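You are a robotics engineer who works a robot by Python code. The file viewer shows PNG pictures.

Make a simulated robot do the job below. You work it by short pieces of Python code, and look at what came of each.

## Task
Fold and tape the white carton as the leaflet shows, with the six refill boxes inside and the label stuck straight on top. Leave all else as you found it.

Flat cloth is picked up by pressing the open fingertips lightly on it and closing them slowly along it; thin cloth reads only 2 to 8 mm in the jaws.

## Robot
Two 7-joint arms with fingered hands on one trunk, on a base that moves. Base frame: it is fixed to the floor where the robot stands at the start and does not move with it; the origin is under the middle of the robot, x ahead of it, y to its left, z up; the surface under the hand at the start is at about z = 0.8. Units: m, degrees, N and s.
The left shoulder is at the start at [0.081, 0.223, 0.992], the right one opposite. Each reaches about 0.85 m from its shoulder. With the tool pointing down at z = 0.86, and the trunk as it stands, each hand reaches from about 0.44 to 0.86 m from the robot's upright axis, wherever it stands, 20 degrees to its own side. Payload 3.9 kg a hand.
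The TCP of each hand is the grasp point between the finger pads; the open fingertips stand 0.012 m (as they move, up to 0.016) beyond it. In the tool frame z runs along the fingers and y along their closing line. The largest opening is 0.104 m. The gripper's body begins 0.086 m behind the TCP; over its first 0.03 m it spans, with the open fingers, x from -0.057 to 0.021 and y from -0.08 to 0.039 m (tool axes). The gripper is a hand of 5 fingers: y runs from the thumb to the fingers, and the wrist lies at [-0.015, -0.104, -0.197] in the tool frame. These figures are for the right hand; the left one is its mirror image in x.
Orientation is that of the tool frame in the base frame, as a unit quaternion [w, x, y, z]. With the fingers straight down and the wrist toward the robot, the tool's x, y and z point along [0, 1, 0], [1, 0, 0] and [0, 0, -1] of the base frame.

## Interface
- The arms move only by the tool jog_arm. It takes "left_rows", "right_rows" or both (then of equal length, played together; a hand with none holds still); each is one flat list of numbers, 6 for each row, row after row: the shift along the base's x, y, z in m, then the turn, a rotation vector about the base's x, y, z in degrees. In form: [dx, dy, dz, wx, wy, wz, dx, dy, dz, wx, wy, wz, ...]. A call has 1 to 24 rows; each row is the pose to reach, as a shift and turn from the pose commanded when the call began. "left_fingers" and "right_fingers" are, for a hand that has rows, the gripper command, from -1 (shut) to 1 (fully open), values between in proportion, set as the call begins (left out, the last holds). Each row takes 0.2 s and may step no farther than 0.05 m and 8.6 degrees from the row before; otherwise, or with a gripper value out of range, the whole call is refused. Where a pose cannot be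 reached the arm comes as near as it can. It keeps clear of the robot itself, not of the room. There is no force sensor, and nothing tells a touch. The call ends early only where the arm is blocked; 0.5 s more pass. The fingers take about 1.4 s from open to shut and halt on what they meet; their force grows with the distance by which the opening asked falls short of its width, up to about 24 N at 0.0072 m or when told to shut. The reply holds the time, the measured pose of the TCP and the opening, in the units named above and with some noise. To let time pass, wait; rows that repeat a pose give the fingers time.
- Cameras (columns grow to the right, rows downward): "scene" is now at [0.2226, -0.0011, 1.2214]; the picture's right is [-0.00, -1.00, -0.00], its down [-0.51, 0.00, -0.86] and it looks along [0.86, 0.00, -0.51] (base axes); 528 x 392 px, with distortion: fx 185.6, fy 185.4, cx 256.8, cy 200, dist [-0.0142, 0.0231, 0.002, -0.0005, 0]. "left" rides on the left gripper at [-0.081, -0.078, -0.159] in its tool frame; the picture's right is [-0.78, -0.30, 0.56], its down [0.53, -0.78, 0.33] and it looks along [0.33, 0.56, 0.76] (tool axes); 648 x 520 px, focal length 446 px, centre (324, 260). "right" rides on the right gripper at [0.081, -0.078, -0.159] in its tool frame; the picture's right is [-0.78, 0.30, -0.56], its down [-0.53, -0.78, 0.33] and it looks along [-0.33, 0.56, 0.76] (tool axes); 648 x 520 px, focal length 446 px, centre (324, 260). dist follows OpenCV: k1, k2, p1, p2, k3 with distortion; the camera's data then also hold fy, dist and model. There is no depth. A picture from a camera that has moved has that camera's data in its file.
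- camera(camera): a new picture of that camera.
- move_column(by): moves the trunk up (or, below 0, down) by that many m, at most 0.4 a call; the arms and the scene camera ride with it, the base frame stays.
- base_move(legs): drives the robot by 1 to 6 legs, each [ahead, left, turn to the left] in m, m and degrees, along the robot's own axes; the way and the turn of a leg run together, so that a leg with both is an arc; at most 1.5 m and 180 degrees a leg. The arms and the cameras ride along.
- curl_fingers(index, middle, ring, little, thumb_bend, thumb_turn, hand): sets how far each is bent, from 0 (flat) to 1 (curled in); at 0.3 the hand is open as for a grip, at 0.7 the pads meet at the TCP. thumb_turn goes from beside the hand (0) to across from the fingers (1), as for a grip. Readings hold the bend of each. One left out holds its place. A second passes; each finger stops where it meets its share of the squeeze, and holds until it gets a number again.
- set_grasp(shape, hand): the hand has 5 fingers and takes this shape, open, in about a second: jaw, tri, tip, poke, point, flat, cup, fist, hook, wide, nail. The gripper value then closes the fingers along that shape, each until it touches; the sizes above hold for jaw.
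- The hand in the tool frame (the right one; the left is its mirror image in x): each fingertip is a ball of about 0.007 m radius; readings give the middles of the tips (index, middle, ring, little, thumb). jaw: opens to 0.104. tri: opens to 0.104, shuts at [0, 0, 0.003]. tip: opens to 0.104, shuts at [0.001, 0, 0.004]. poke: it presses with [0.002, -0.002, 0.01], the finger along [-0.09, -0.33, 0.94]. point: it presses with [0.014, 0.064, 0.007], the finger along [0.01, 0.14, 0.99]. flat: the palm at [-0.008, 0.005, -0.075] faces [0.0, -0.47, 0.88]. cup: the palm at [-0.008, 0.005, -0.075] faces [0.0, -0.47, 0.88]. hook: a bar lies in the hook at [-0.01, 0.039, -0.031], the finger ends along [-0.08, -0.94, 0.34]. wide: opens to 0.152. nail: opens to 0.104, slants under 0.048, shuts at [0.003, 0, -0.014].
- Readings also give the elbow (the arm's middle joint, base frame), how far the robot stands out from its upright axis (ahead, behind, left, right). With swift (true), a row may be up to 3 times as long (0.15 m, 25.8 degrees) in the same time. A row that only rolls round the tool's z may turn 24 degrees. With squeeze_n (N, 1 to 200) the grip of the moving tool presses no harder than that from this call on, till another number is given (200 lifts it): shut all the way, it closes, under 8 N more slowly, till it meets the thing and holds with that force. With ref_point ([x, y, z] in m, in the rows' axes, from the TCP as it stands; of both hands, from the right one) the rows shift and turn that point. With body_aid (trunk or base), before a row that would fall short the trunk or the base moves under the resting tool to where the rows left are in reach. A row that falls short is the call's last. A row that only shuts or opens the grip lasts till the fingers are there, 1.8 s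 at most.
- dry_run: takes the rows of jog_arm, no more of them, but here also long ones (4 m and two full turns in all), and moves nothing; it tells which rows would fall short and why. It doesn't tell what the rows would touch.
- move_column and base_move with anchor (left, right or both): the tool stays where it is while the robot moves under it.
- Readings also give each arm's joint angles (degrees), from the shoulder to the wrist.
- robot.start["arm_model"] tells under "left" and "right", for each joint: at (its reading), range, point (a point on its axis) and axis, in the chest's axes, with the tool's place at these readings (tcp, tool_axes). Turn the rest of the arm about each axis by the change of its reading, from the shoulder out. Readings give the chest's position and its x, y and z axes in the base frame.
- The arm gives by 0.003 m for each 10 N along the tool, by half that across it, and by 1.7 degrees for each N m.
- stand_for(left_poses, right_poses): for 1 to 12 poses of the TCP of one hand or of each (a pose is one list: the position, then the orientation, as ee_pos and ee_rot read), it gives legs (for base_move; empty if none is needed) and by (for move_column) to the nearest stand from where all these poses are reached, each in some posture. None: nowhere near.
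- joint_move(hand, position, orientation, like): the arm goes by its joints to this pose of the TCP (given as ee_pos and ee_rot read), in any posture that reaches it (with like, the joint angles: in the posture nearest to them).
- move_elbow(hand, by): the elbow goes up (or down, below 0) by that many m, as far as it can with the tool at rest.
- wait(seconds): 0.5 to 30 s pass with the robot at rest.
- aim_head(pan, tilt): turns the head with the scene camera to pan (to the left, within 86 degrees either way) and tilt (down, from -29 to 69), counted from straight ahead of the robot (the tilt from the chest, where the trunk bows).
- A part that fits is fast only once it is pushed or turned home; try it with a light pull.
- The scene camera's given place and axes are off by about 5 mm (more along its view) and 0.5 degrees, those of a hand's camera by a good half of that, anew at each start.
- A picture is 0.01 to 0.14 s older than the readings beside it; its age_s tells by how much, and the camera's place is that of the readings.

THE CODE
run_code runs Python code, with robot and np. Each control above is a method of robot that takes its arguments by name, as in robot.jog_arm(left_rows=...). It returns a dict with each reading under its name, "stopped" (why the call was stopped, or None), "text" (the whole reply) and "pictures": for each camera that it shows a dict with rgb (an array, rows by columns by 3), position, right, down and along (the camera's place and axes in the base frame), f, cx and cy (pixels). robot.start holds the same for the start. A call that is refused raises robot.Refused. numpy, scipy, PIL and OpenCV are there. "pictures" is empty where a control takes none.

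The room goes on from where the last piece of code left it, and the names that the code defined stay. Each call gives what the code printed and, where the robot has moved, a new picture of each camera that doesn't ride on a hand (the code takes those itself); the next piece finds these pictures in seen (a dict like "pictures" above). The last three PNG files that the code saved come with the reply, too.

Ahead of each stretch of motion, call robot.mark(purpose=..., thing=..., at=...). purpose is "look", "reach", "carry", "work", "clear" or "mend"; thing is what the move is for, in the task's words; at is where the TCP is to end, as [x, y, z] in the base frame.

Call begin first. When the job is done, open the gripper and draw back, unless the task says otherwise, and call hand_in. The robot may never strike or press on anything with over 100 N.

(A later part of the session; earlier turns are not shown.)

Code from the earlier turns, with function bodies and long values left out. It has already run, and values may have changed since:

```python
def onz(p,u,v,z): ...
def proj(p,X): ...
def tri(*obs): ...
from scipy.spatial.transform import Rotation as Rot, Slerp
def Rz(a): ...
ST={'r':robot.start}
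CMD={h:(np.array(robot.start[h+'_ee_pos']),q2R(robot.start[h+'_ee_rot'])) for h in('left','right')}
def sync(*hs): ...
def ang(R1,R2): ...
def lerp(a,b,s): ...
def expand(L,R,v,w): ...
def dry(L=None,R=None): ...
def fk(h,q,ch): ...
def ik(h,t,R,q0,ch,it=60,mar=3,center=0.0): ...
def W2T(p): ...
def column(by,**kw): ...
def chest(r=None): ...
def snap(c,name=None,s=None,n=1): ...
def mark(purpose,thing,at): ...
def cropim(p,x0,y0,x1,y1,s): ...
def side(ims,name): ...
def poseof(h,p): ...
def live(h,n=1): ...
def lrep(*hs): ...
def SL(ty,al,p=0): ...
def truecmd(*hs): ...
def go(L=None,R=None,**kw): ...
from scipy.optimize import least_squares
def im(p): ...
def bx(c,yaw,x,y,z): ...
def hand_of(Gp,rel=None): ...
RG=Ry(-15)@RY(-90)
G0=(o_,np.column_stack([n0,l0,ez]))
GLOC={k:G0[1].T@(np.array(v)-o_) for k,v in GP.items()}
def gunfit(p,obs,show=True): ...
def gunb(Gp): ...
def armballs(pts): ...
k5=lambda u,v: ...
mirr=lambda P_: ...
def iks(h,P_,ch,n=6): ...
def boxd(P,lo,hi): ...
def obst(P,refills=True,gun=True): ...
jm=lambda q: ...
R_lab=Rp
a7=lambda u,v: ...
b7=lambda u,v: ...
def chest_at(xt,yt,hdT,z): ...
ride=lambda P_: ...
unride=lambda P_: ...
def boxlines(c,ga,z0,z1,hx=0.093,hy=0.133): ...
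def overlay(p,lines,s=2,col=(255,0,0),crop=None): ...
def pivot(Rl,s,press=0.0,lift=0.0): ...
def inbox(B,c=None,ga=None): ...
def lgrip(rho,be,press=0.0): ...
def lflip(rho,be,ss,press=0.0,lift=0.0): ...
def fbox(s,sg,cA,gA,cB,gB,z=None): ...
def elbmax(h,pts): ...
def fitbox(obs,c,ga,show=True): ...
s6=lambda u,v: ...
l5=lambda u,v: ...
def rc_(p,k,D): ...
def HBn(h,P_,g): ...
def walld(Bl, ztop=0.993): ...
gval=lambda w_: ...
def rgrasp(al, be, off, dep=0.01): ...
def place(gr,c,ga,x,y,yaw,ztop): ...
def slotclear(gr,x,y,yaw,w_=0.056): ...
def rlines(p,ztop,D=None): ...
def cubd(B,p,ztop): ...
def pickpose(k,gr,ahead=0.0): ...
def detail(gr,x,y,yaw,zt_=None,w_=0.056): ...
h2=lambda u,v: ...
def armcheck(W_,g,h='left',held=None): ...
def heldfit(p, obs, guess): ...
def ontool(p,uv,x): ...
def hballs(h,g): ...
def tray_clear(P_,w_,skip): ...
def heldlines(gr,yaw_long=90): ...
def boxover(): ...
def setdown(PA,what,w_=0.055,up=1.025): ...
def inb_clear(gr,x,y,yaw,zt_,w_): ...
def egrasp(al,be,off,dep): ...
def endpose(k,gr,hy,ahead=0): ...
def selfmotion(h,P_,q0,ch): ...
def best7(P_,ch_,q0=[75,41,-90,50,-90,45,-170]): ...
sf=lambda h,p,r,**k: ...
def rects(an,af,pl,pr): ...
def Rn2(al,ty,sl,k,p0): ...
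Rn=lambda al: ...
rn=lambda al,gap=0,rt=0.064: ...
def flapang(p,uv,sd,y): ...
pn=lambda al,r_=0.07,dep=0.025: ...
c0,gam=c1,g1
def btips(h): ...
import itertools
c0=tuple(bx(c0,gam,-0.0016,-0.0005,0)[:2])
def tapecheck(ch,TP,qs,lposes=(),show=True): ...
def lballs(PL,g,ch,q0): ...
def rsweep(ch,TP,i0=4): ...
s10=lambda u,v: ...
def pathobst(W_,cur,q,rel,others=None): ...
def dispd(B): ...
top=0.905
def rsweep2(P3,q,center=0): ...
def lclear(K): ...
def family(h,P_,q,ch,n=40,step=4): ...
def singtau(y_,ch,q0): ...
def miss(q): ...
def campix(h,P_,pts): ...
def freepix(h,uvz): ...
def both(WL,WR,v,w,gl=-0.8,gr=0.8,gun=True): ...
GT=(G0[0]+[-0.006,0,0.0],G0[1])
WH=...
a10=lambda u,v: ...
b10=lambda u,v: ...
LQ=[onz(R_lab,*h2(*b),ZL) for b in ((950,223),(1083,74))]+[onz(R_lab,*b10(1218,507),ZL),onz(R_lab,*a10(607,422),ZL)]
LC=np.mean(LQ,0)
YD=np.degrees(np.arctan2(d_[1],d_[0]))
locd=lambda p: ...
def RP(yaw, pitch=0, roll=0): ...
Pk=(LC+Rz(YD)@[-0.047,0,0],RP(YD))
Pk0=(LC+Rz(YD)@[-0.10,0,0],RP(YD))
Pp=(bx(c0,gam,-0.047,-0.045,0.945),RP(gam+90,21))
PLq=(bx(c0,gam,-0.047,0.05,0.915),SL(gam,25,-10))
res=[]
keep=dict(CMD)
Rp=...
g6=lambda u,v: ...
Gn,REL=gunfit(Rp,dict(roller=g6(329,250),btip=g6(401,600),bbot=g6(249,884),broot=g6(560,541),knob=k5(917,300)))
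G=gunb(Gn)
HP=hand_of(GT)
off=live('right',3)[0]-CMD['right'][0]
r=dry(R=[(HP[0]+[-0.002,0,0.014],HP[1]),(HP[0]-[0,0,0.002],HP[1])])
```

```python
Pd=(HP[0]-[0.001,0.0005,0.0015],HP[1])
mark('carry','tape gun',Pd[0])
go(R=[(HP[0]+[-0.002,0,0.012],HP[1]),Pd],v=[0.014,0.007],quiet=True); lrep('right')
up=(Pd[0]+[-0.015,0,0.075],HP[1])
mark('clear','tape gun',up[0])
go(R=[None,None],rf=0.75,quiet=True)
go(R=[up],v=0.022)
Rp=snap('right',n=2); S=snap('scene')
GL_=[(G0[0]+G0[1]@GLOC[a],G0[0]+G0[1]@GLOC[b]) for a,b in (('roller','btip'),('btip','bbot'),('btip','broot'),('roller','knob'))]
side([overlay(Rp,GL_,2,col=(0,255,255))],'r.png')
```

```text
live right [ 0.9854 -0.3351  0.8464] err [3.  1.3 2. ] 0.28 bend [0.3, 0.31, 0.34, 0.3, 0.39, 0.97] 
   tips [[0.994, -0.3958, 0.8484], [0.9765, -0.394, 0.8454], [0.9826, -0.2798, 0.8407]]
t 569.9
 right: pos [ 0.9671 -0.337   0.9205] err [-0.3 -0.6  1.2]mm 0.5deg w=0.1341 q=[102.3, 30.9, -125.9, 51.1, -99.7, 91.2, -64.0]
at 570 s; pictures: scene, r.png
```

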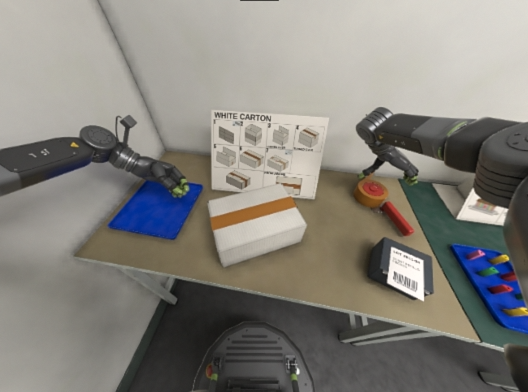

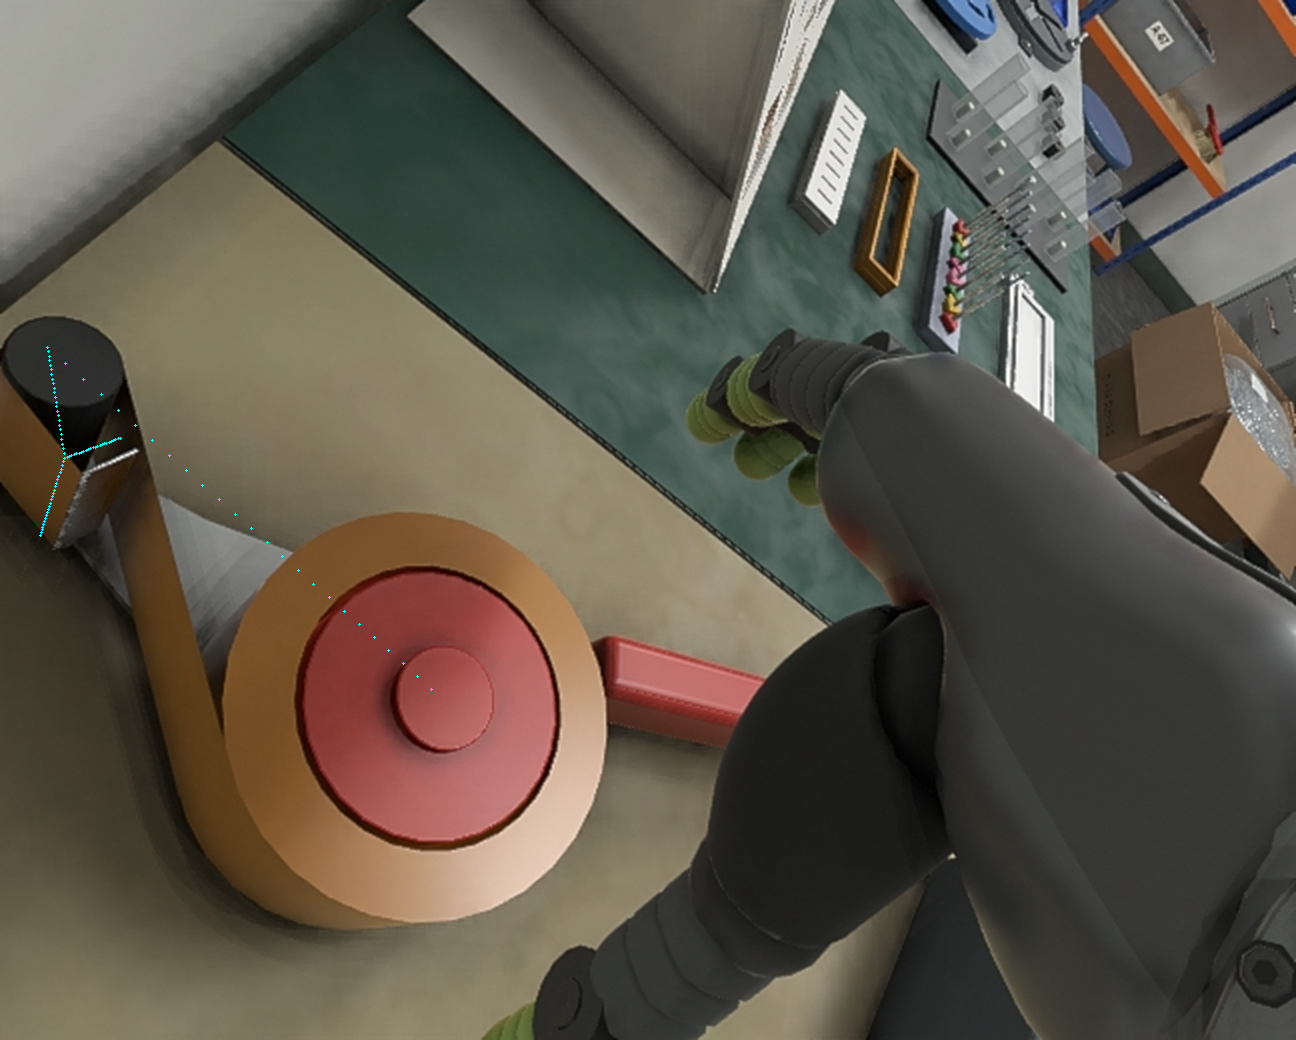

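```python
qR=np.array(ST['r']['right_joint angles'],float); qL=np.array(ST['r']['left_joint angles'],float)
Pk=(LC+Rz(YD)@[-0.049,0,0],RP(YD)); Pk0=(LC+Rz(YD)@[-0.095,0,0.0],RP(YD)); Pk1=(LC+Rz(YD)@[-0.09,0,0.05],RP(YD))
Pp=(bx(c0,gam,-0.047,-0.045,0.945),RP(gam+90,22)); Pq=(bx(c0,gam,-0.047,-0.10,0.96),RP(gam+90,22))
for x,y,z in ((0.165,-0.028,1.25),(0.18,-0.025,1.25),(0.18,0.0,1.25),(0.165,0.0,1.25),(0.18,0.0,1.265),(0.2,0.0,1.265)):
    ch_=chest_at(x,y,10,z); o=f'{x,y,z}'
    for P_,q0 in ((Pk0,[53,70,-109,115,-11,-71,-55]),(Pk,[53,70,-109,115,-11,-71,-55]),(Pk1,[53,70,-109,115,-11,-71,-55]),(Pp,[73,25,-83,43,-68,81,-97]),(Pq,[73,25,-83,43,-68,81,-97])):
        q,ep,er,pts=ik('right',*P_,np.array(q0,float),ch_,center=6); o+=f'\n    {q.round().astype(int)} e{ep*1000+er:.0f} el {pts[3].round(2)}'
    print(o)
```

```text
(0.165, -0.028, 1.25)
    [ 40  59 -98 125 -12 -91 -60] e0 el [ 0.38 -0.49  1.11]
    [ 45  60 -98 119  -8 -84 -62] e0 el [ 0.39 -0.49  1.12]
    [ 46  63 -97 133  -7 -94 -64] e0 el [ 0.38 -0.5   1.13]
    [ 75  17 -84  42 -69  79 -90] e0 el [ 0.53 -0.27  1.17]
    [ 77  17 -83  31 -68  85 -99] e0 el [ 0.53 -0.27  1.18]
(0.18, -0.025, 1.25)
    [ 39  59 -99 126 -14 -93 -59] e0 el [ 0.39 -0.49  1.1 ]
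    [ 43  61 -98 121 -10 -85 -61] e0 el [ 0.39 -0.5   1.12]
    [ 44  63 -98 134 -10 -96 -63] e0 el [ 0.39 -0.5   1.13]
    [ 75  21 -84  50 -70  77 -86] e0 el [ 0.54 -0.29  1.17]
    [ 77  22 -84  42 -68  82 -94] e0 el [ 0.55 -0.29  1.18]
(0.18, 0.0, 1.25)
    [ 38  64 -99 127 -16 -89 -58] e0 el [ 0.38 -0.48  1.12]
    [ 43  65 -98 121 -11 -81 -60] e0 el [ 0.38 -0.48  1.14]
    [ 44  69 -98 135 -11 -91 -62] e0 el [ 0.37 -0.49  1.15]
    [ 74  24 -84  52 -70  77 -87] e0 el [ 0.54 -0.28  1.17]
    [ 76  25 -84  44 -68  83 -95] e0 el [ 0.54 -0.29  1.18]
(0.165, 0.0, 1.25)
    [ 40  64 -99 125 -14 -87 -59] e0 el [ 0.37 -0.48  1.12]
    [ 45  65 -98 119  -9 -80 -61] e0 el [ 0.37 -0.48  1.14]
    [ 46  68 -98 133  -8 -89 -63] e0 el [ 0.36 -0.49  1.15]
    [ 75  21 -84  45 -69  79 -91] e0 el [ 0.53 -0.26  1.17]
    [  77   21  -83   34  -68   85 -100] e0 el [ 0.53 -0.26  1.18]
(0.18, 0.0, 1.265)
    [ 37  62 -99 124 -16 -87 -57] e0 el [ 0.37 -0.48  1.13]
    [ 42  64 -99 118 -12 -80 -59] e0 el [ 0.38 -0.48  1.14]
    [ 42  67 -99 132 -12 -90 -61] e0 el [ 0.37 -0.49  1.16]
    [ 73  23 -84  50 -70  77 -89] e0 el [ 0.54 -0.28  1.18]
    [ 75  24 -83  41 -68  82 -97] e0 el [ 0.54 -0.28  1.19]
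(0.2, 0.0, 1.265)
    [  34   63 -100  126  -19  -90  -56] e0 el [ 0.39 -0.48  1.13]
    [ 40  64 -99 121 -14 -82 -58] e0 el [ 0.4  -0.48  1.14]
    [ 39  68 -99 134 -15 -92 -60] e0 el [ 0.39 -0.49  1.15]
    [ 72  27 -85  58 -71  74 -85] e0 el [ 0.55 -0.3   1.18]
    [ 74  29 -84  52 -68  80 -92] e0 el [ 0.55 -0.31  1.19]
at 570 s; pictures: none, as the robot has not moved
```

```python
mark('reach','label',Pk[0])
column(0.092); truecmd('left'); truecmd('right')
x_,y_,h_=ST['r']['robot x, y, heading']; b_=W2T([x_,y_,0])
r=robot.base_move(legs=[[-0.128,0,0]]); ST['r']=r; sync(); truecmd('left'); truecmd('right')
x_,y_,h_=ST['r']['robot x, y, heading']; print(W2T([x_,y_,0]),h_,r['stopped'])
ch=chest(); qR=np.array(ST['r']['right_joint angles'],float); qL=np.array(ST['r']['left_joint angles'],float)
print(ch[0],qR,qL,CMD['right'][0],CMD['left'][0],W2T(r['left_elbow']))
S=snap('scene','s.png',3,n=4); Rp=snap('right','r.png',2)
```

```text
chest [ 0.2829 -0.0051  1.2545] [0.9919, -0.1269, -0.0054] [-0.369, 0.023] None
left cmd shift [-0.9 -0.7  1.2] 5
right cmd shift [-1.1 -0.6  0.3] 5
left cmd shift [ 0.3 -0.5 -0.6] 5
right cmd shift [ 1.1 -0.8 -0.2] 5
[ 0.1796 -0.0253  0.    ] -7.3 None
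[ 0.1553 -0.0281  1.2543] [  94.3   29.  -115.8   43.  -106.8   93.3  -68.8] [  66.8   50.2  -62.5   70.7  -62.    79.6 -152.5] [ 0.842  -0.3584  1.0114] [0.6255 0.2783 1.0512] [0.3191 0.4734 1.1708]
at 574 s; pictures: scene, s.png, r.png
```

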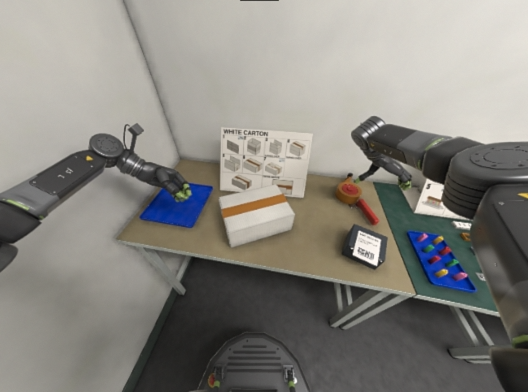

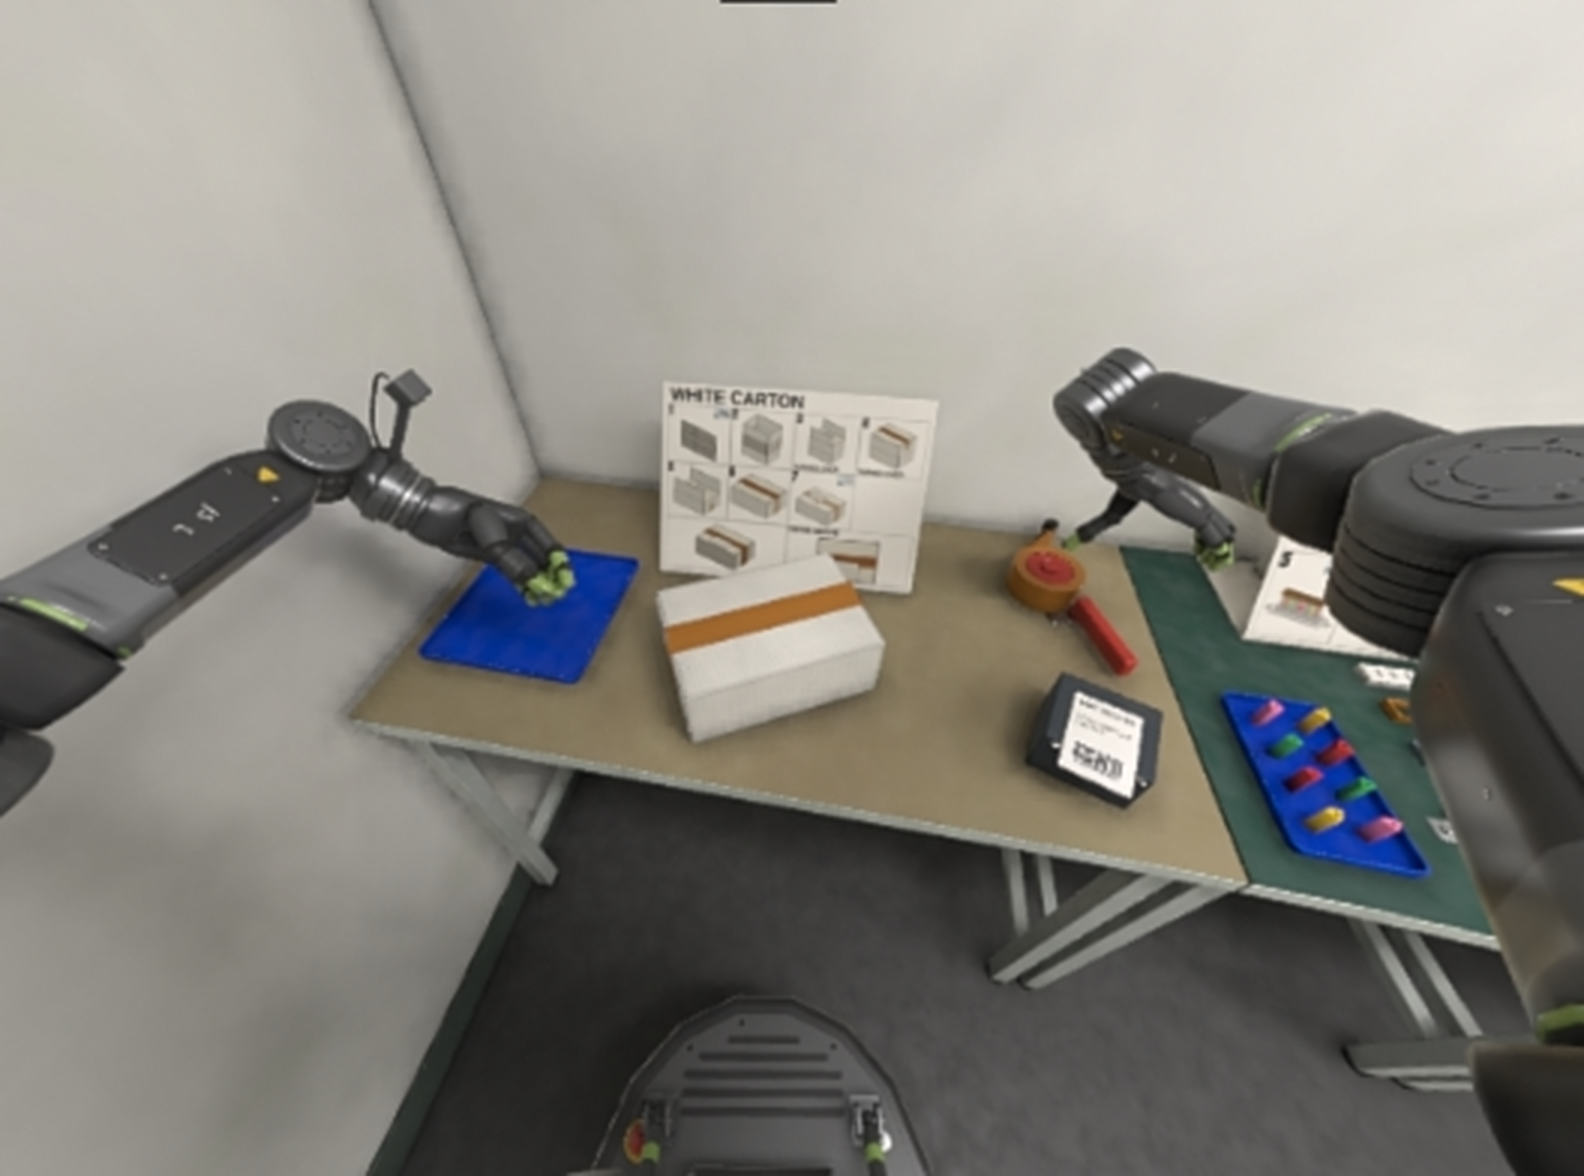

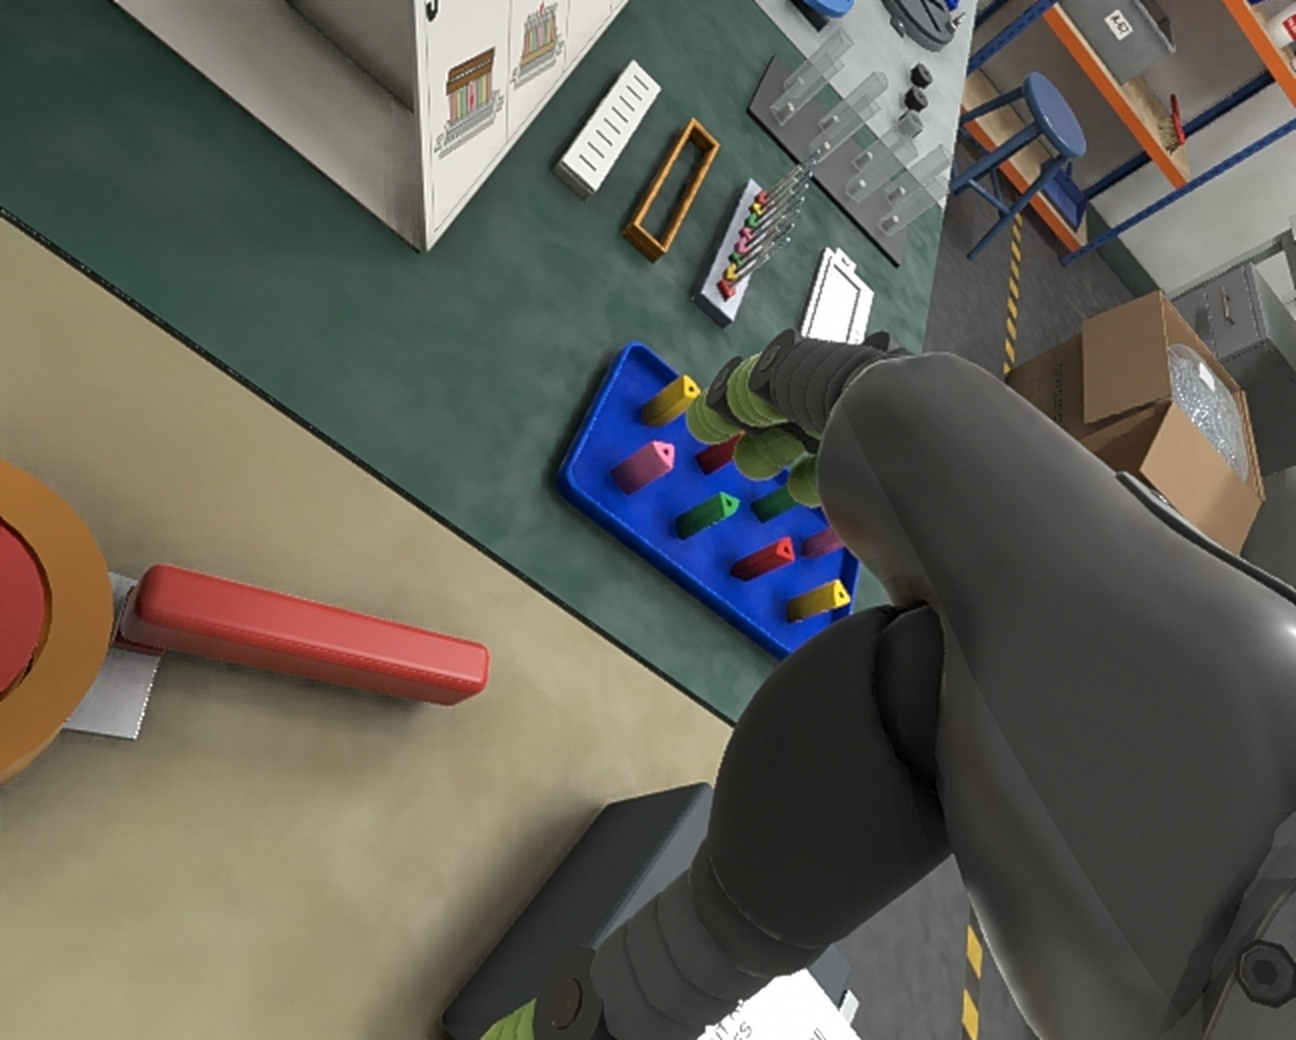

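```python
Pk0=(LC+Rz(YD)@[-0.09,0,0.002],RP(YD))
q1,ep,er,pts=ik('right',*Pk0,np.array([39,59,-99,126,-14,-93,-59.]),ch,center=6); print(q1.round(),ep,er,ang(CMD['right'][1],Pk0[1]))
for s in np.linspace(0,1,11):
    q=qR+(q1-qR)*s; p,R_,pts,_=fk('right',q,ch); B=np.vstack([HBn('right',(p,R_),1),armballs(pts)])
    print(round(s,1),p.round(3),'z',R_[:,2].round(2),'y',R_[:,1].round(2),'disp',round(dispd(B)*1000),'table',round(obst(B,False,False)['table']*1000),'el',pts[3].round(2),round(ang(R_,CMD['right'][1])))
```

```text
[ 32.  60. -91. 125. -16. -90. -63.] 2.406825245505686e-05 0.0025385745016549364 136.86794211852785
0.0 [ 0.84  -0.359  1.014] z [-0.04 -0.06 -1.  ] y [ 0.04 -1.    0.06] disp 152 table 202 el [ 0.55 -0.33  1.27] 0
0.1 [ 0.837 -0.278  0.921] z [-0.02  0.27 -0.96] y [ 0.21 -0.94 -0.26] disp 70 table 94 el [ 0.54 -0.35  1.24] 22
0.2 [ 0.812 -0.19   0.864] z [-0.01  0.59 -0.81] y [ 0.3  -0.77 -0.56] disp 32 table 19 el [ 0.53 -0.36  1.21] 42
0.3 [ 0.781 -0.112  0.845] z [ 0.03  0.83 -0.55] y [ 0.3  -0.54 -0.79] disp 78 table -8 el [ 0.52 -0.38  1.18] 62
0.4 [ 0.756 -0.06   0.855] z [ 0.16  0.96 -0.25] y [ 0.28 -0.28 -0.92] disp 90 table -10 el [ 0.5  -0.4   1.16] 80
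0.5 [ 0.741 -0.042  0.877] z [0.35 0.94 0.03] y [ 0.25 -0.06 -0.97] disp 65 table -7 el [ 0.48 -0.42  1.14] 96
0.6 [ 0.734 -0.059  0.894] z [0.59 0.78 0.21] y [ 0.23  0.09 -0.97] disp 58 table 8 el [ 0.46 -0.43  1.12] 110
0.7 [ 0.722 -0.103  0.899] z [0.8  0.53 0.27] y [ 0.22  0.17 -0.96] disp 34 table 17 el [ 0.44 -0.45  1.11] 121
0.8 [ 0.695 -0.166  0.89 ] z [0.95 0.23 0.23] y [ 0.19  0.17 -0.97] disp 51 table 10 el [ 0.42 -0.46  1.1 ] 129
0.9 [ 0.646 -0.235  0.877] z [ 0.99 -0.08  0.12] y [ 0.12  0.11 -0.99] disp 29 table -1 el [ 0.39 -0.48  1.1 ] 135
1.0 [ 0.576 -0.303  0.872] z [ 0.94 -0.35  0.  ] y [-0.  0. -1.] disp 52 table 3 el [ 0.37 -0.49  1.1 ] 137
at 574 s; pictures: none, as the robot has not moved
```

```python
Rmid=lambda s:fk('right',qR+(q1-qR)*s,ch)[1]
def simpath(W_,q,center=3,v=0.035,w=7.5,g=0):
    P_=expand(None,W_,v,w)['right']; o=[]; mj=99; e=0; dmin=9
    for p in P_:
        q,ep,er,pts=ik('right',*p,q,ch,center=center); o.append(q.round().astype(int)); mj=min(mj,jm(q)); e=max(e,ep*1000+er)
        B=np.vstack([HBn('right',p,g),armballs(pts)]); lb=np.c_[(B[:,:3]-[*c0,0])@Rz(gam),B[:,3]]
        dmin=min(dmin,dispd(B),boxd(lb,(-0.092,-0.1355,0.8),(0.092,0.13,top)))
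    print(len(P_),'jm',round(mj),'e',round(e,1),'clear',round(dmin*1000),[k.tolist() for k in o[::4]],o[-1]); return P_
cur=CMD['right']
for mix in (0,0.5,1):
    Rs=[lerp((np.zeros(3),lerp(cur,Pk0,s)[1]),(np.zeros(3),Rmid(s2)),mix)[1] for s,s2 in ((0.25,0.16),(0.5,0.35),(0.75,0.62),(0.9,0.85))]
    pos=[(0.79,-0.31,0.985),(0.72,-0.265,0.975),(0.63,-0.25,0.96),(0.575,-0.275,0.925)]
    W_=[(np.array(p),R_) for p,R_ in zip(pos,Rs)]+[Pk0]
    P_=simpath(W_,qR.copy())
    r=dry(R=P_ if len(P_)<=24 else W_)
```

```text
20 jm 3 e 28.5 clear 24 [[94, 33, -113, 51, -107, 94, -59], [93, 46, -107, 79, -109, 90, -20], [88, 56, -103, 105, -118, 85, 20], [78, 62, -101, 126, -139, 85, 61], [94, 47, -144, 136, -161, 87, 123]] [  81   36 -144  124 -161   96  152]
right hand would fall short: row 18, 19, 20 (row 18: joint 3, 5 at its end (1 is at the shoulder); short by 0.014 m and 4.0 degrees; another posture of the arm reaches the last pose; with body_aid the robot looks for a place from which the rows are in reach)
right fingertips at the last pose, as now bent (base frame): [[0.453, -0.461, 0.799], [0.464, -0.448, 0.798], [0.471, -0.433, 0.798], [0.465, -0.408, 0.802], [0.456, -0.455, 0.947]]
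24 jm 3 e 36.9 clear 22 [[95, 35, -112, 53, -106, 92, -62], [90, 56, -100, 86, -106, 79, -38], [76, 72, -90, 110, -113, 58, -14], [56, 81, -83, 126, -143, 43, 29], [-23, 25, 8, 135, -160, 60, 1], [-26, -20, 25, 136, -161, 52, -27]] [ -26  -20   28  124 -161   38  -21]
right hand would fall short: row 19, 20, 21, 22, 23, 24 (row 19: the arm would meet the robot's body; short by 0.006 m and 3.0 degrees; another posture of the arm reaches the last pose; with body_aid the robot looks for a place from which the rows are in reach)
right fingertips at the last pose, as now bent (base frame): [[0.453, -0.461, 0.799], [0.464, -0.448, 0.798], [0.471, -0.433, 0.798], [0.465, -0.408, 0.802], [0.456, -0.455, 0.947]]
29 jm 13 e 0.0 clear 16 [[95, 35, -112, 51, -106, 91, -68], [90, 53, -98, 74, -99, 78, -72], [76, 67, -86, 86, -85, 62, -73], [58, 79, -79, 98, -66, 38, -77], [24, 85, -62, 110, -10, 10, -119], [-37, 60, -1, 122, -2, -7, -131], [-39, 40, -6, 131, -26, -35, -111], [-22, 33, -21, 125, -30, -71, -107]] [ -22   33  -21  125  -30  -71 -107]
every row is in reach
right fingertips at the last pose, as now bent (base frame): [[0.453, -0.461, 0.799], [0.464, -0.448, 0.798], [0.471, -0.433, 0.798], [0.465, -0.408, 0.802], [0.456, -0.455, 0.947]]
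at 574 s; pictures: scene
```

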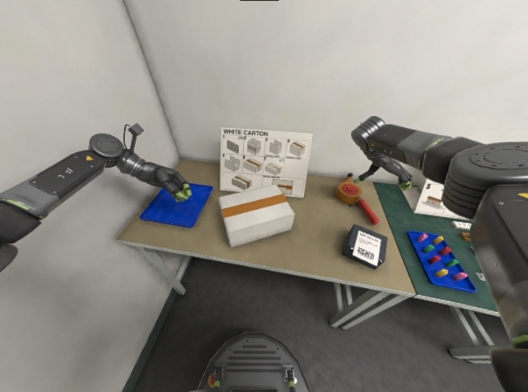

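```python
from scipy.optimize import minimize
def clr(B):
    lb=np.c_[(B[:,:3]-[*c0,0])@Rz(gam),B[:,3]]; ob=obst(B,False,False)
    return min(dispd(B),boxd(lb,(-0.092,-0.1355,0.8),(0.092,0.13,top)),ob['table']+0.025,ob.get('leaf',9),boxd(B,(0.80,-0.47,0.8),(1.12,-0.28,0.86)))
def jpath(qa_,qm,qb_,n=14):
    c_=2*qm-(qa_+qb_)/2
    return [(1-s)**2*qa_+2*s*(1-s)*c_+s*s*qb_ for s in np.linspace(0,1,n+1)]
def jopt(qa_,qb_,extra=None,g=0,dmin=0.04):
    def cost(x):
        Q=jpath(qa_,x,qb_,12); Ps=[fk('right',q,ch) for q in Q]; J=0
        for i in range(1,len(Q)):
            J+=np.linalg.norm(Ps[i][0]-Ps[i-1][0])+0.12*np.radians(ang(Ps[i][1],Ps[i-1][1]))+0.3*np.linalg.norm(Ps[i][2][3]-Ps[i-1][2][3])
            if i<len(Q)-1:
                B=np.vstack([HBn('right',Ps[i][:2],g),armballs(Ps[i][2])]+([extra(Ps[i][:2])] if extra else [])); J+=8*max(0,dmin-clr(B))+0.01*max(0,15-jm(Q[i]))
        return J
    s=minimize(cost,(qa_+qb_)/2+np.array([15,0,-15,10,0,0,0]),method='Powell',options=dict(maxiter=6,xtol=0.5,ftol=1e-3)); return s.x,s.fun
q1=ik('right',*Pk0,np.array([50,59,-110,126,-10,-91,-52.]),ch)[0]; print(q1.round())
qm,J=jopt(qR,q1); print(qm.round(),J)
Q=jpath(qR,qm,q1,12); W_=[]
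for q in Q[1:]:
    p,R_,pts,_=fk('right',q,ch); W_.append((p,R_)); print(q.round().astype(int),p.round(3),'z',R_[:,2].round(2),round(clr(np.vstack([HBn('right',(p,R_),0),armballs(pts)]))*1000),pts[3].round(2))
W_[-1]=Pk0
P_=simpath(W_,qR.copy(),v=0.045,w=8.4)
r=dry(R=P_ if len(P_)<=24 else W_)
```

```text
[  49.   58. -111.  126.  -11.  -93.  -53.]
[  80.   48. -127.  111.  -36.   -1.  -53.] 1.3177690959234225
[  93   33 -119   58  -92   77  -65] [ 0.81  -0.264  0.935] z [-0.08  0.27 -0.96] 54 [ 0.54 -0.35  1.26]
[  92   36 -122   71  -78   62  -62] [ 0.748 -0.173  0.887] z [-0.15  0.58 -0.8 ] 40 [ 0.53 -0.37  1.25]
[  90   39 -124   84  -65   46  -59] [ 0.681 -0.098  0.872] z [-0.15  0.81 -0.57] 40 [ 0.52 -0.39  1.24]
[  87   43 -126   94  -54   30  -57] [ 0.629 -0.046  0.879] z [-0.05  0.94 -0.33] 58 [ 0.51 -0.4   1.23]
[  84   45 -127  103  -44   15  -55] [ 0.6   -0.017  0.893] z [ 0.15  0.98 -0.14] 65 [ 0.5  -0.42  1.22]
[  80   48 -127  111  -36   -1  -53] [ 0.59  -0.012  0.902] z [ 0.39  0.92 -0.05] 71 [ 0.49 -0.43  1.2 ]
[  76   50 -126  117  -28  -16  -52] [ 0.591 -0.027  0.902] z [ 0.62  0.79 -0.04] 70 [ 0.48 -0.44  1.19]
[  72   52 -124  122  -22  -32  -52] [ 0.596 -0.061  0.893] z [ 0.8   0.59 -0.07] 63 [ 0.47 -0.45  1.18]
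[  67   54 -122  125  -18  -47  -51] [ 0.599 -0.109  0.88 ] z [ 0.92  0.36 -0.11] 52 [ 0.46 -0.46  1.16]
[  62   56 -119  127  -14  -62  -52] [ 0.598 -0.168  0.869] z [ 0.98  0.12 -0.13] 41 [ 0.44 -0.47  1.15]
[  56   57 -116  127  -12  -78  -52] [ 0.591 -0.234  0.866] z [ 0.99 -0.13 -0.1 ] 37 [ 0.43 -0.48  1.14]
[  49   58 -111  126  -11  -93  -53] [ 0.576 -0.302  0.872] z [ 0.94 -0.35 -0.  ] 30 [ 0.41 -0.48  1.13]
31 jm 3 e 36.9 clear 30 [[92, 31, -111, 49, -106, 91, -67], [81, 39, -99, 68, -97, 78, -62], [67, 44, -88, 84, -88, 64, -54], [54, 49, -81, 97, -84, 48, -40], [45, 53, -78, 108, -93, 30, -16], [15, 50, -52, 119, -140, 31, 35], [-21, -2, 1, 126, -161, 60, 2], [-25, -20, 23, 125, -161, 46, -19]] [ -26  -20   28  124 -161   38  -21]
right hand would fall short: row 10, 11, 12 (row 10: the arm would meet the robot's body; short by 0.015 m and 4.0 degrees; another posture of the arm reaches the last pose; with body_aid the robot looks for a place from which the rows are in reach)
right fingertips at the last pose, as now bent (base frame): [[0.453, -0.461, 0.799], [0.464, -0.448, 0.798], [0.471, -0.433, 0.798], [0.465, -0.408, 0.802], [0.456, -0.455, 0.947]]
at 574 s; pictures: scene
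```

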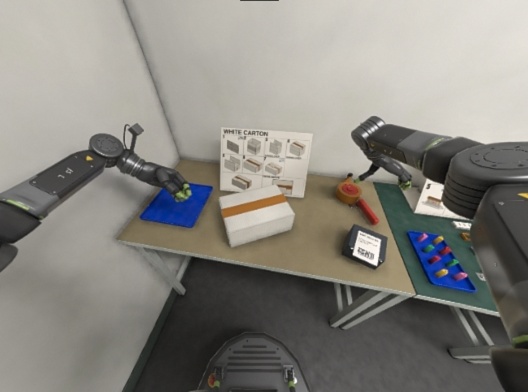

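```python
def simq(P_,q,center):
    mj=99;e=0;dm=9
    for p in P_:
        q,ep,er,pts=ik('right',*p,q,ch,center=center,it=25); mj=min(mj,jm(q)); e=max(e,ep*1000+er)
        if center==3: dm=min(dm,clr(np.vstack([HBn('right',p,-0.2),armballs(pts)])))
    return q,mj,e,dm
res=[]
for yaw,pit,rol,pm in itertools.product((60,75,90),(20,35),(-25,0,25),((0.68,-0.22,0.96),(0.66,-0.17,0.95))):
    M=(np.array(pm),RP(yaw,pit,rol)); W_=[M,(np.array([0.572,-0.275,0.915]),lerp(M,Pk0,0.8)[1]),Pk0]
    P_=expand(None,W_,0.045,8.4)['right']; q,mj,e,dm=simq(P_,qR.copy(),3)
    if e<1 and q[5]<0: res.append((len(P_),yaw,pit,rol,pm,round(mj),round(dm*1000),q.round().astype(int).tolist(),W_))
res.sort(key=lambda r_:r_[0])
for r_ in res[:14]: print(r_[:-1])
```

```text
at 574 s; pictures: none, as the robot has not moved
```

```python
M=(np.array((0.68,-0.22,0.96)),RP(75,25,0)); W_=[M,(np.array([0.572,-0.275,0.915]),lerp(M,Pk0,0.8)[1]),Pk0]
P_=simpath(W_,qR.copy(),v=0.045,w=8.4)
res=[]
for yaw,pit,rol,pm in itertools.product((70,85,100),(-15,0,12),(-20,0,20),((0.68,-0.22,0.97),(0.66,-0.15,0.97),(0.72,-0.2,0.99))):
    M=(np.array(pm),RP(yaw,pit,rol)); W_=[M,(np.array([0.572,-0.275,0.925]),lerp(M,Pk0,0.8)[1]),Pk0]
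    P_=expand(None,W_,0.045,8.4)['right']; q,mj,e,dm=simq(P_,qR.copy(),3)
    if e<1 and q[5]<0: res.append((len(P_),yaw,pit,rol,pm,round(mj),round(dm*1000),q.round().astype(int).tolist(),W_))
res.sort(key=lambda r_:r_[0])
for r_ in res[:14]: print(r_[:-1])
```

```text
22 jm 3 e 36.9 clear 20 [[95, 35, -111, 52, -104, 93, -64], [89, 56, -98, 81, -92, 82, -47], [70, 72, -86, 101, -80, 54, -43], [53, 83, -84, 125, -130, 35, 22], [-21, 0, 19, 136, -161, 72, -20], [-26, -20, 27, 128, -161, 44, -24]] [ -26  -20   28  124 -161   38  -21]
(24, 70, 0, -20, (0.68, -0.22, 0.97), 8, 20, [21, 60, -77, 125, -19, -89, -69])
(25, 70, -15, -20, (0.68, -0.22, 0.97), 9, 15, [-18, 40, -28, 125, -29, -75, -99])
(25, 70, -15, -20, (0.66, -0.15, 0.97), 9, 21, [-8, 50, -42, 125, -26, -81, -88])
(25, 70, -15, -20, (0.72, -0.2, 0.99), 9, 19, [-13, 45, -35, 125, -27, -78, -93])
(26, 70, -15, 0, (0.68, -0.22, 0.97), 8, 17, [-18, 39, -27, 125, -29, -74, -101])
(26, 70, -15, 0, (0.66, -0.15, 0.97), 8, 22, [-9, 49, -41, 125, -26, -81, -88])
(26, 70, -15, 0, (0.72, -0.2, 0.99), 8, 22, [-11, 48, -39, 125, -27, -79, -90])
(26, 85, 0, -20, (0.68, -0.22, 0.97), 8, 18, [-6, 51, -45, 125, -25, -82, -86])
(26, 85, 0, -20, (0.66, -0.15, 0.97), 8, 21, [20, 59, -77, 125, -19, -88, -69])
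(26, 85, 0, -20, (0.72, -0.2, 0.99), 8, 21, [20, 59, -77, 125, -19, -89, -69])
(26, 85, 0, 0, (0.68, -0.22, 0.97), 3, 21, [26, 60, -84, 125, -17, -90, -66])
(27, 70, -15, 20, (0.68, -0.22, 0.97), 7, 22, [-18, 39, -27, 125, -29, -74, -101])
(27, 70, -15, 20, (0.66, -0.15, 0.97), 7, 22, [-4, 52, -47, 125, -25, -82, -85])
(27, 70, -15, 20, (0.72, -0.2, 0.99), 7, 22, [-2, 53, -50, 125, -24, -83, -83])
at 574 s; pictures: none, as the robot has not moved
```

```python
ok=None
for yaw,pit,rol,pm in ((72,-7,-20,(0.68,-0.21,0.975)),(70,-12,-20,(0.68,-0.22,0.975)),(78,-5,-25,(0.68,-0.21,0.975))):
    M=(np.array(pm),RP(yaw,pit,rol)); W_=[M,(np.array([0.566,-0.275,0.922]),lerp(M,Pk0,0.8)[1]),Pk0]
    P_=simpath(W_,qR.copy(),v=0.045,w=8.55,g=-0.2)
    if len(P_)>24:
        allp=[CMD['right']]+expand(None,W_,0.005,1)['right']; L_=np.cumsum([0]+[max(np.linalg.norm(a[0]-b[0])/0.035,ang(a[1],b[1])/8.5) for a,b in zip(allp,allp[1:])])
        print('len',L_[-1])
        if L_[-1]>24: continue
        P_=[lerp(allp[i-1],allp[i],(s-L_[i-1])/(L_[i]-L_[i-1])) for s in np.linspace(0,L_[-1],25)[1:] for i in [min(len(L_)-1,max(1,np.searchsorted(L_,s)))]]
    r=dry(R=P_+[] )
    if 'every row' in r['text']: ok=P_; break
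print(ok is not None, len(ok) if ok else 0, max(ang(a[1],b[1]) for a,b in zip([CMD['right']]+ok,ok)) if ok else 0)
```

```text
24 jm 8 e 0.0 clear 20 [[95, 36, -111, 54, -105, 91, -64], [88, 60, -95, 84, -97, 74, -53], [67, 76, -84, 100, -81, 39, -60], [22, 79, -56, 109, -23, 8, -115], [-19, 73, -27, 128, -29, -32, -102], [-17, 58, -37, 136, -30, -70, -96]] [-12  46 -37 125 -27 -79 -92]
every row is in reach
right fingertips at the last pose, as now bent (base frame): [[0.453, -0.461, 0.799], [0.464, -0.448, 0.798], [0.471, -0.433, 0.798], [0.465, -0.408, 0.802], [0.456, -0.455, 0.947]]
True 24 8.410397661058449
at 574 s; pictures: scene
```

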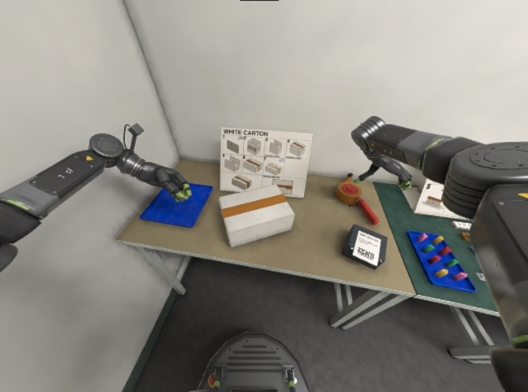

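```python
mark('reach','label',Pk[0])
go(R=W_,rf=-0.55,v=0.045,w=8.55)
lrep('right'); print(W2T(ST['r']['right_elbow']),ST['r']['right_fingertips'])
Rp=snap('right',n=3); S=snap('scene',n=4)
LL=[(LQ[i],LQ[(i+1)%4]) for i in range(4)]
side([overlay(Rp,LL,2)],'r.png'); side([overlay(S,LL,8,crop=(300,200,420,310))],'S.png')
```

```text
t 579.9
 right: pos [ 0.5766 -0.3039  0.8714] err [ 0.2 -1.3 -0.6]mm 0.2deg w=0.0327 q=[-26.4, 18.0, -9.2, 125.9, -30.5, -62.4, -123.2]
 live right [ 0.5767 -0.3034  0.872 ] err [ 0.2 -0.8  0. ] 0.16 bend [0.56, 0.57, 0.57, 0.57, 0.57, 1.0] 
   tips [[0.5783, -0.3109, 0.848], [0.5841, -0.2944, 0.8488], [0.5792, -0.3042, 0.8986]]
[ 0.1285 -0.3575  0.9637] [[0.0064, 0.024, 0.0042], [-0.011, 0.0232, 0.0038], [-0.0271, 0.0246, -0.0001], [-0.0421, 0.0272, -0.0122], [-0.0001, -0.0266, 0.0026]]
at 580 s; pictures: scene, r.png, S.png
```

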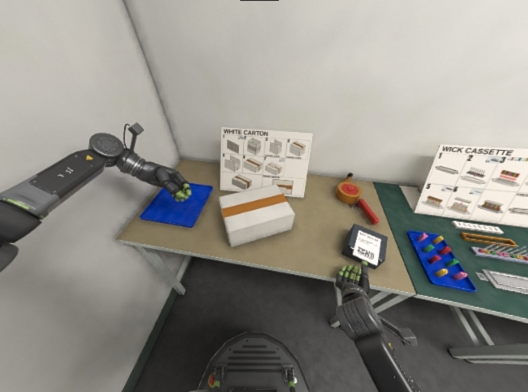

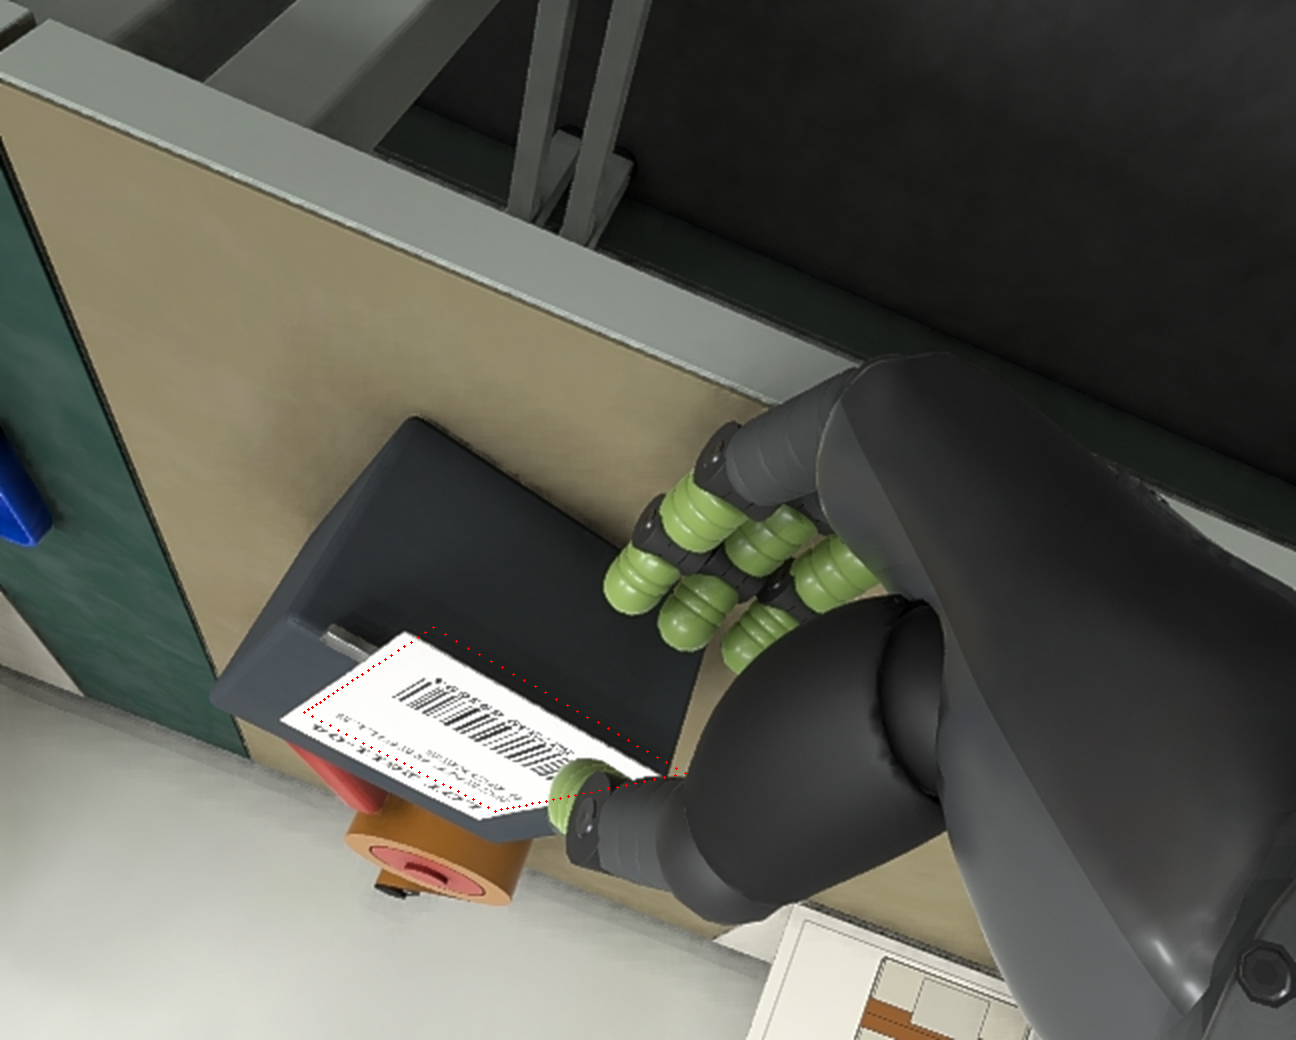

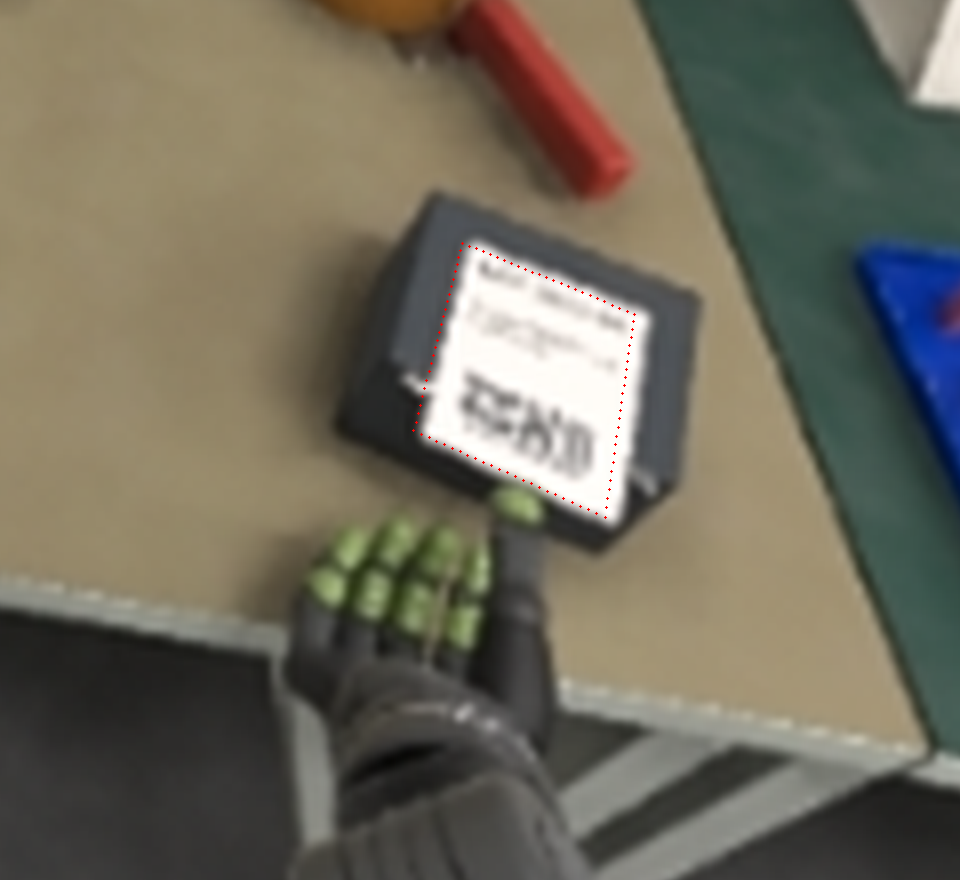

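```python
LW,LLn=0.0381,0.05715
def labfit(p,obs,edge=(),x0=None,free='xyzr',size=(LLn,LW)):
    Cn=dict(TL=(1,1),TR=(1,-1),BR=(-1,-1),BL=(-1,1))
    def pose(x): return x0[0]+x[:3],x0[1]@Rot.from_rotvec(np.radians(x[3:])).as_matrix()
    def f(x):
        t,R_=pose(x); cp=lambda k:proj(p,t+R_@[Cn[k][0]*size[0],Cn[k][1]*size[1],0]); o=[cp(k)-np.array(uv) for k,uv in obs.items()]
        for a,b,uv in edge:
            A,B=cp(a),cp(b); d=(B-A)/np.linalg.norm(B-A); o.append([d[0]*(uv[1]-A[1])-d[1]*(uv[0]-A[0])])
        o.append(x[3:5]*(5 if free=='xyzr' else 0.01)); return np.concatenate(o)
    s=least_squares(f,np.zeros(6),x_scale=[.001]*3+[1]*3); print('shift',(x0[1].T@s.x[:3]*1000).round(1),'rot',s.x[3:].round(1),'res',s.fun[:-2].round(1)); return pose(s.x)
side([cropim(Rp,130,300,340,425,6)],'O.png')
LP=labfit(Rp,dict(BR=h2(405,632),TR=h2(281,720),TL=h2(480,820)),[('BR','BL',h2(650,775))],(LC,Rz(YD)))
print(LP[0])
for nm_,a,b in (('BR',(405,632),b10(1218,507)),('TR',(281,720),h2(1083,74)),('TL',(480,820),h2(950,223))):
    r_=tri((Rp,*h2(*a)),(R_lab,*b)); print(nm_,locd(r_[0]),r_[1])
bt=onz(Rp,*h2(414,417),0.8); print('foot',locd(bt))
```

```text
shift [-1.6 -5.2  5.5] rot [ 0.1 -0.   0.3] res [-0.3  0.9 -0.2 -0.3  0.1 -0.1  0.8]
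[ 0.6573 -0.3386  0.8755]
BR [-0.0532 -0.0403  0.003 ] [0.0023, 0.0023]
TR [ 0.06   -0.0399  0.0046] [0.0023, 0.0023]
TL [0.0609 0.036  0.0045] [0.0009, 0.0009]
foot [-0.0193 -0.0632 -0.07  ]
at 580 s; pictures: O.png
```

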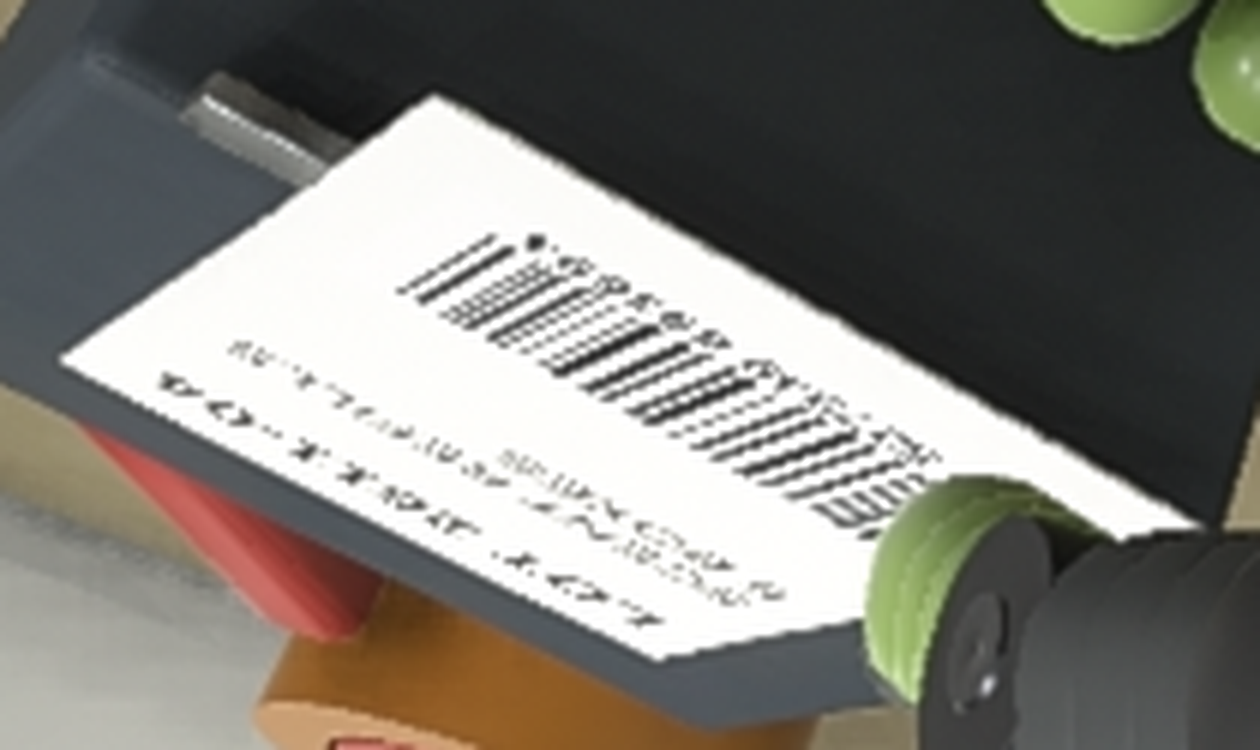

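```python
Hp=poseof('right',Rp); ft=np.array(ST['r']['right_fingertips'])
print('tips px(2x)',[((proj(Rp,Hp[0]+Hp[1]@f)+0.5)*2).round() for f in ft])
f=lambda z:proj(Rp,[bt[0],bt[1],z[0]])-np.array(h2(290,617)); s=least_squares(f,[0.87]); print('top corner z',s.x,s.fun)
for sz in ((0.05715,0.0381),(0.056,0.0375),(0.055,0.037)):
    LP=labfit(Rp,dict(BR=h2(405,632),TR=h2(281,720),TL=h2(480,820)),[('BR','BL',h2(650,775))],(LC,Rz(YD)),size=sz); print(sz,'near edge',locd(LP[0]+LP[1]@[-sz[0],0,0]))
side([cropim(Rp,265,240,385,440,5)],'O.png')
```

```text
tips px(2x) [array([635., 584.]), array([693., 624.]), array([755., 648.]), array([837., 658.]), array([589., 805.])]
top corner z [0.8708] [0.0971 0.0601]
shift [-1.6 -5.2  5.5] rot [ 0.1 -0.   0.3] res [-0.3  0.9 -0.2 -0.3  0.1 -0.1  0.8]
(0.05715, 0.0381) near edge [-0.0588 -0.0055  0.0055]
shift [-5.9 -6.5  6.8] rot [ 0.1 -0.1  0.2] res [-0.3  1.  -0.3 -0.5  0.3 -0.1  0.8]
(0.056, 0.0375) near edge [-0.0619 -0.0067  0.0067]
shift [-9.4 -7.6  7.8] rot [ 0.1 -0.1  0.2] res [-0.3  1.  -0.3 -0.6  0.4 -0.1  0.7]
(0.055, 0.037) near edge [-0.0644 -0.0077  0.0078]
at 580 s; pictures: O.png
```

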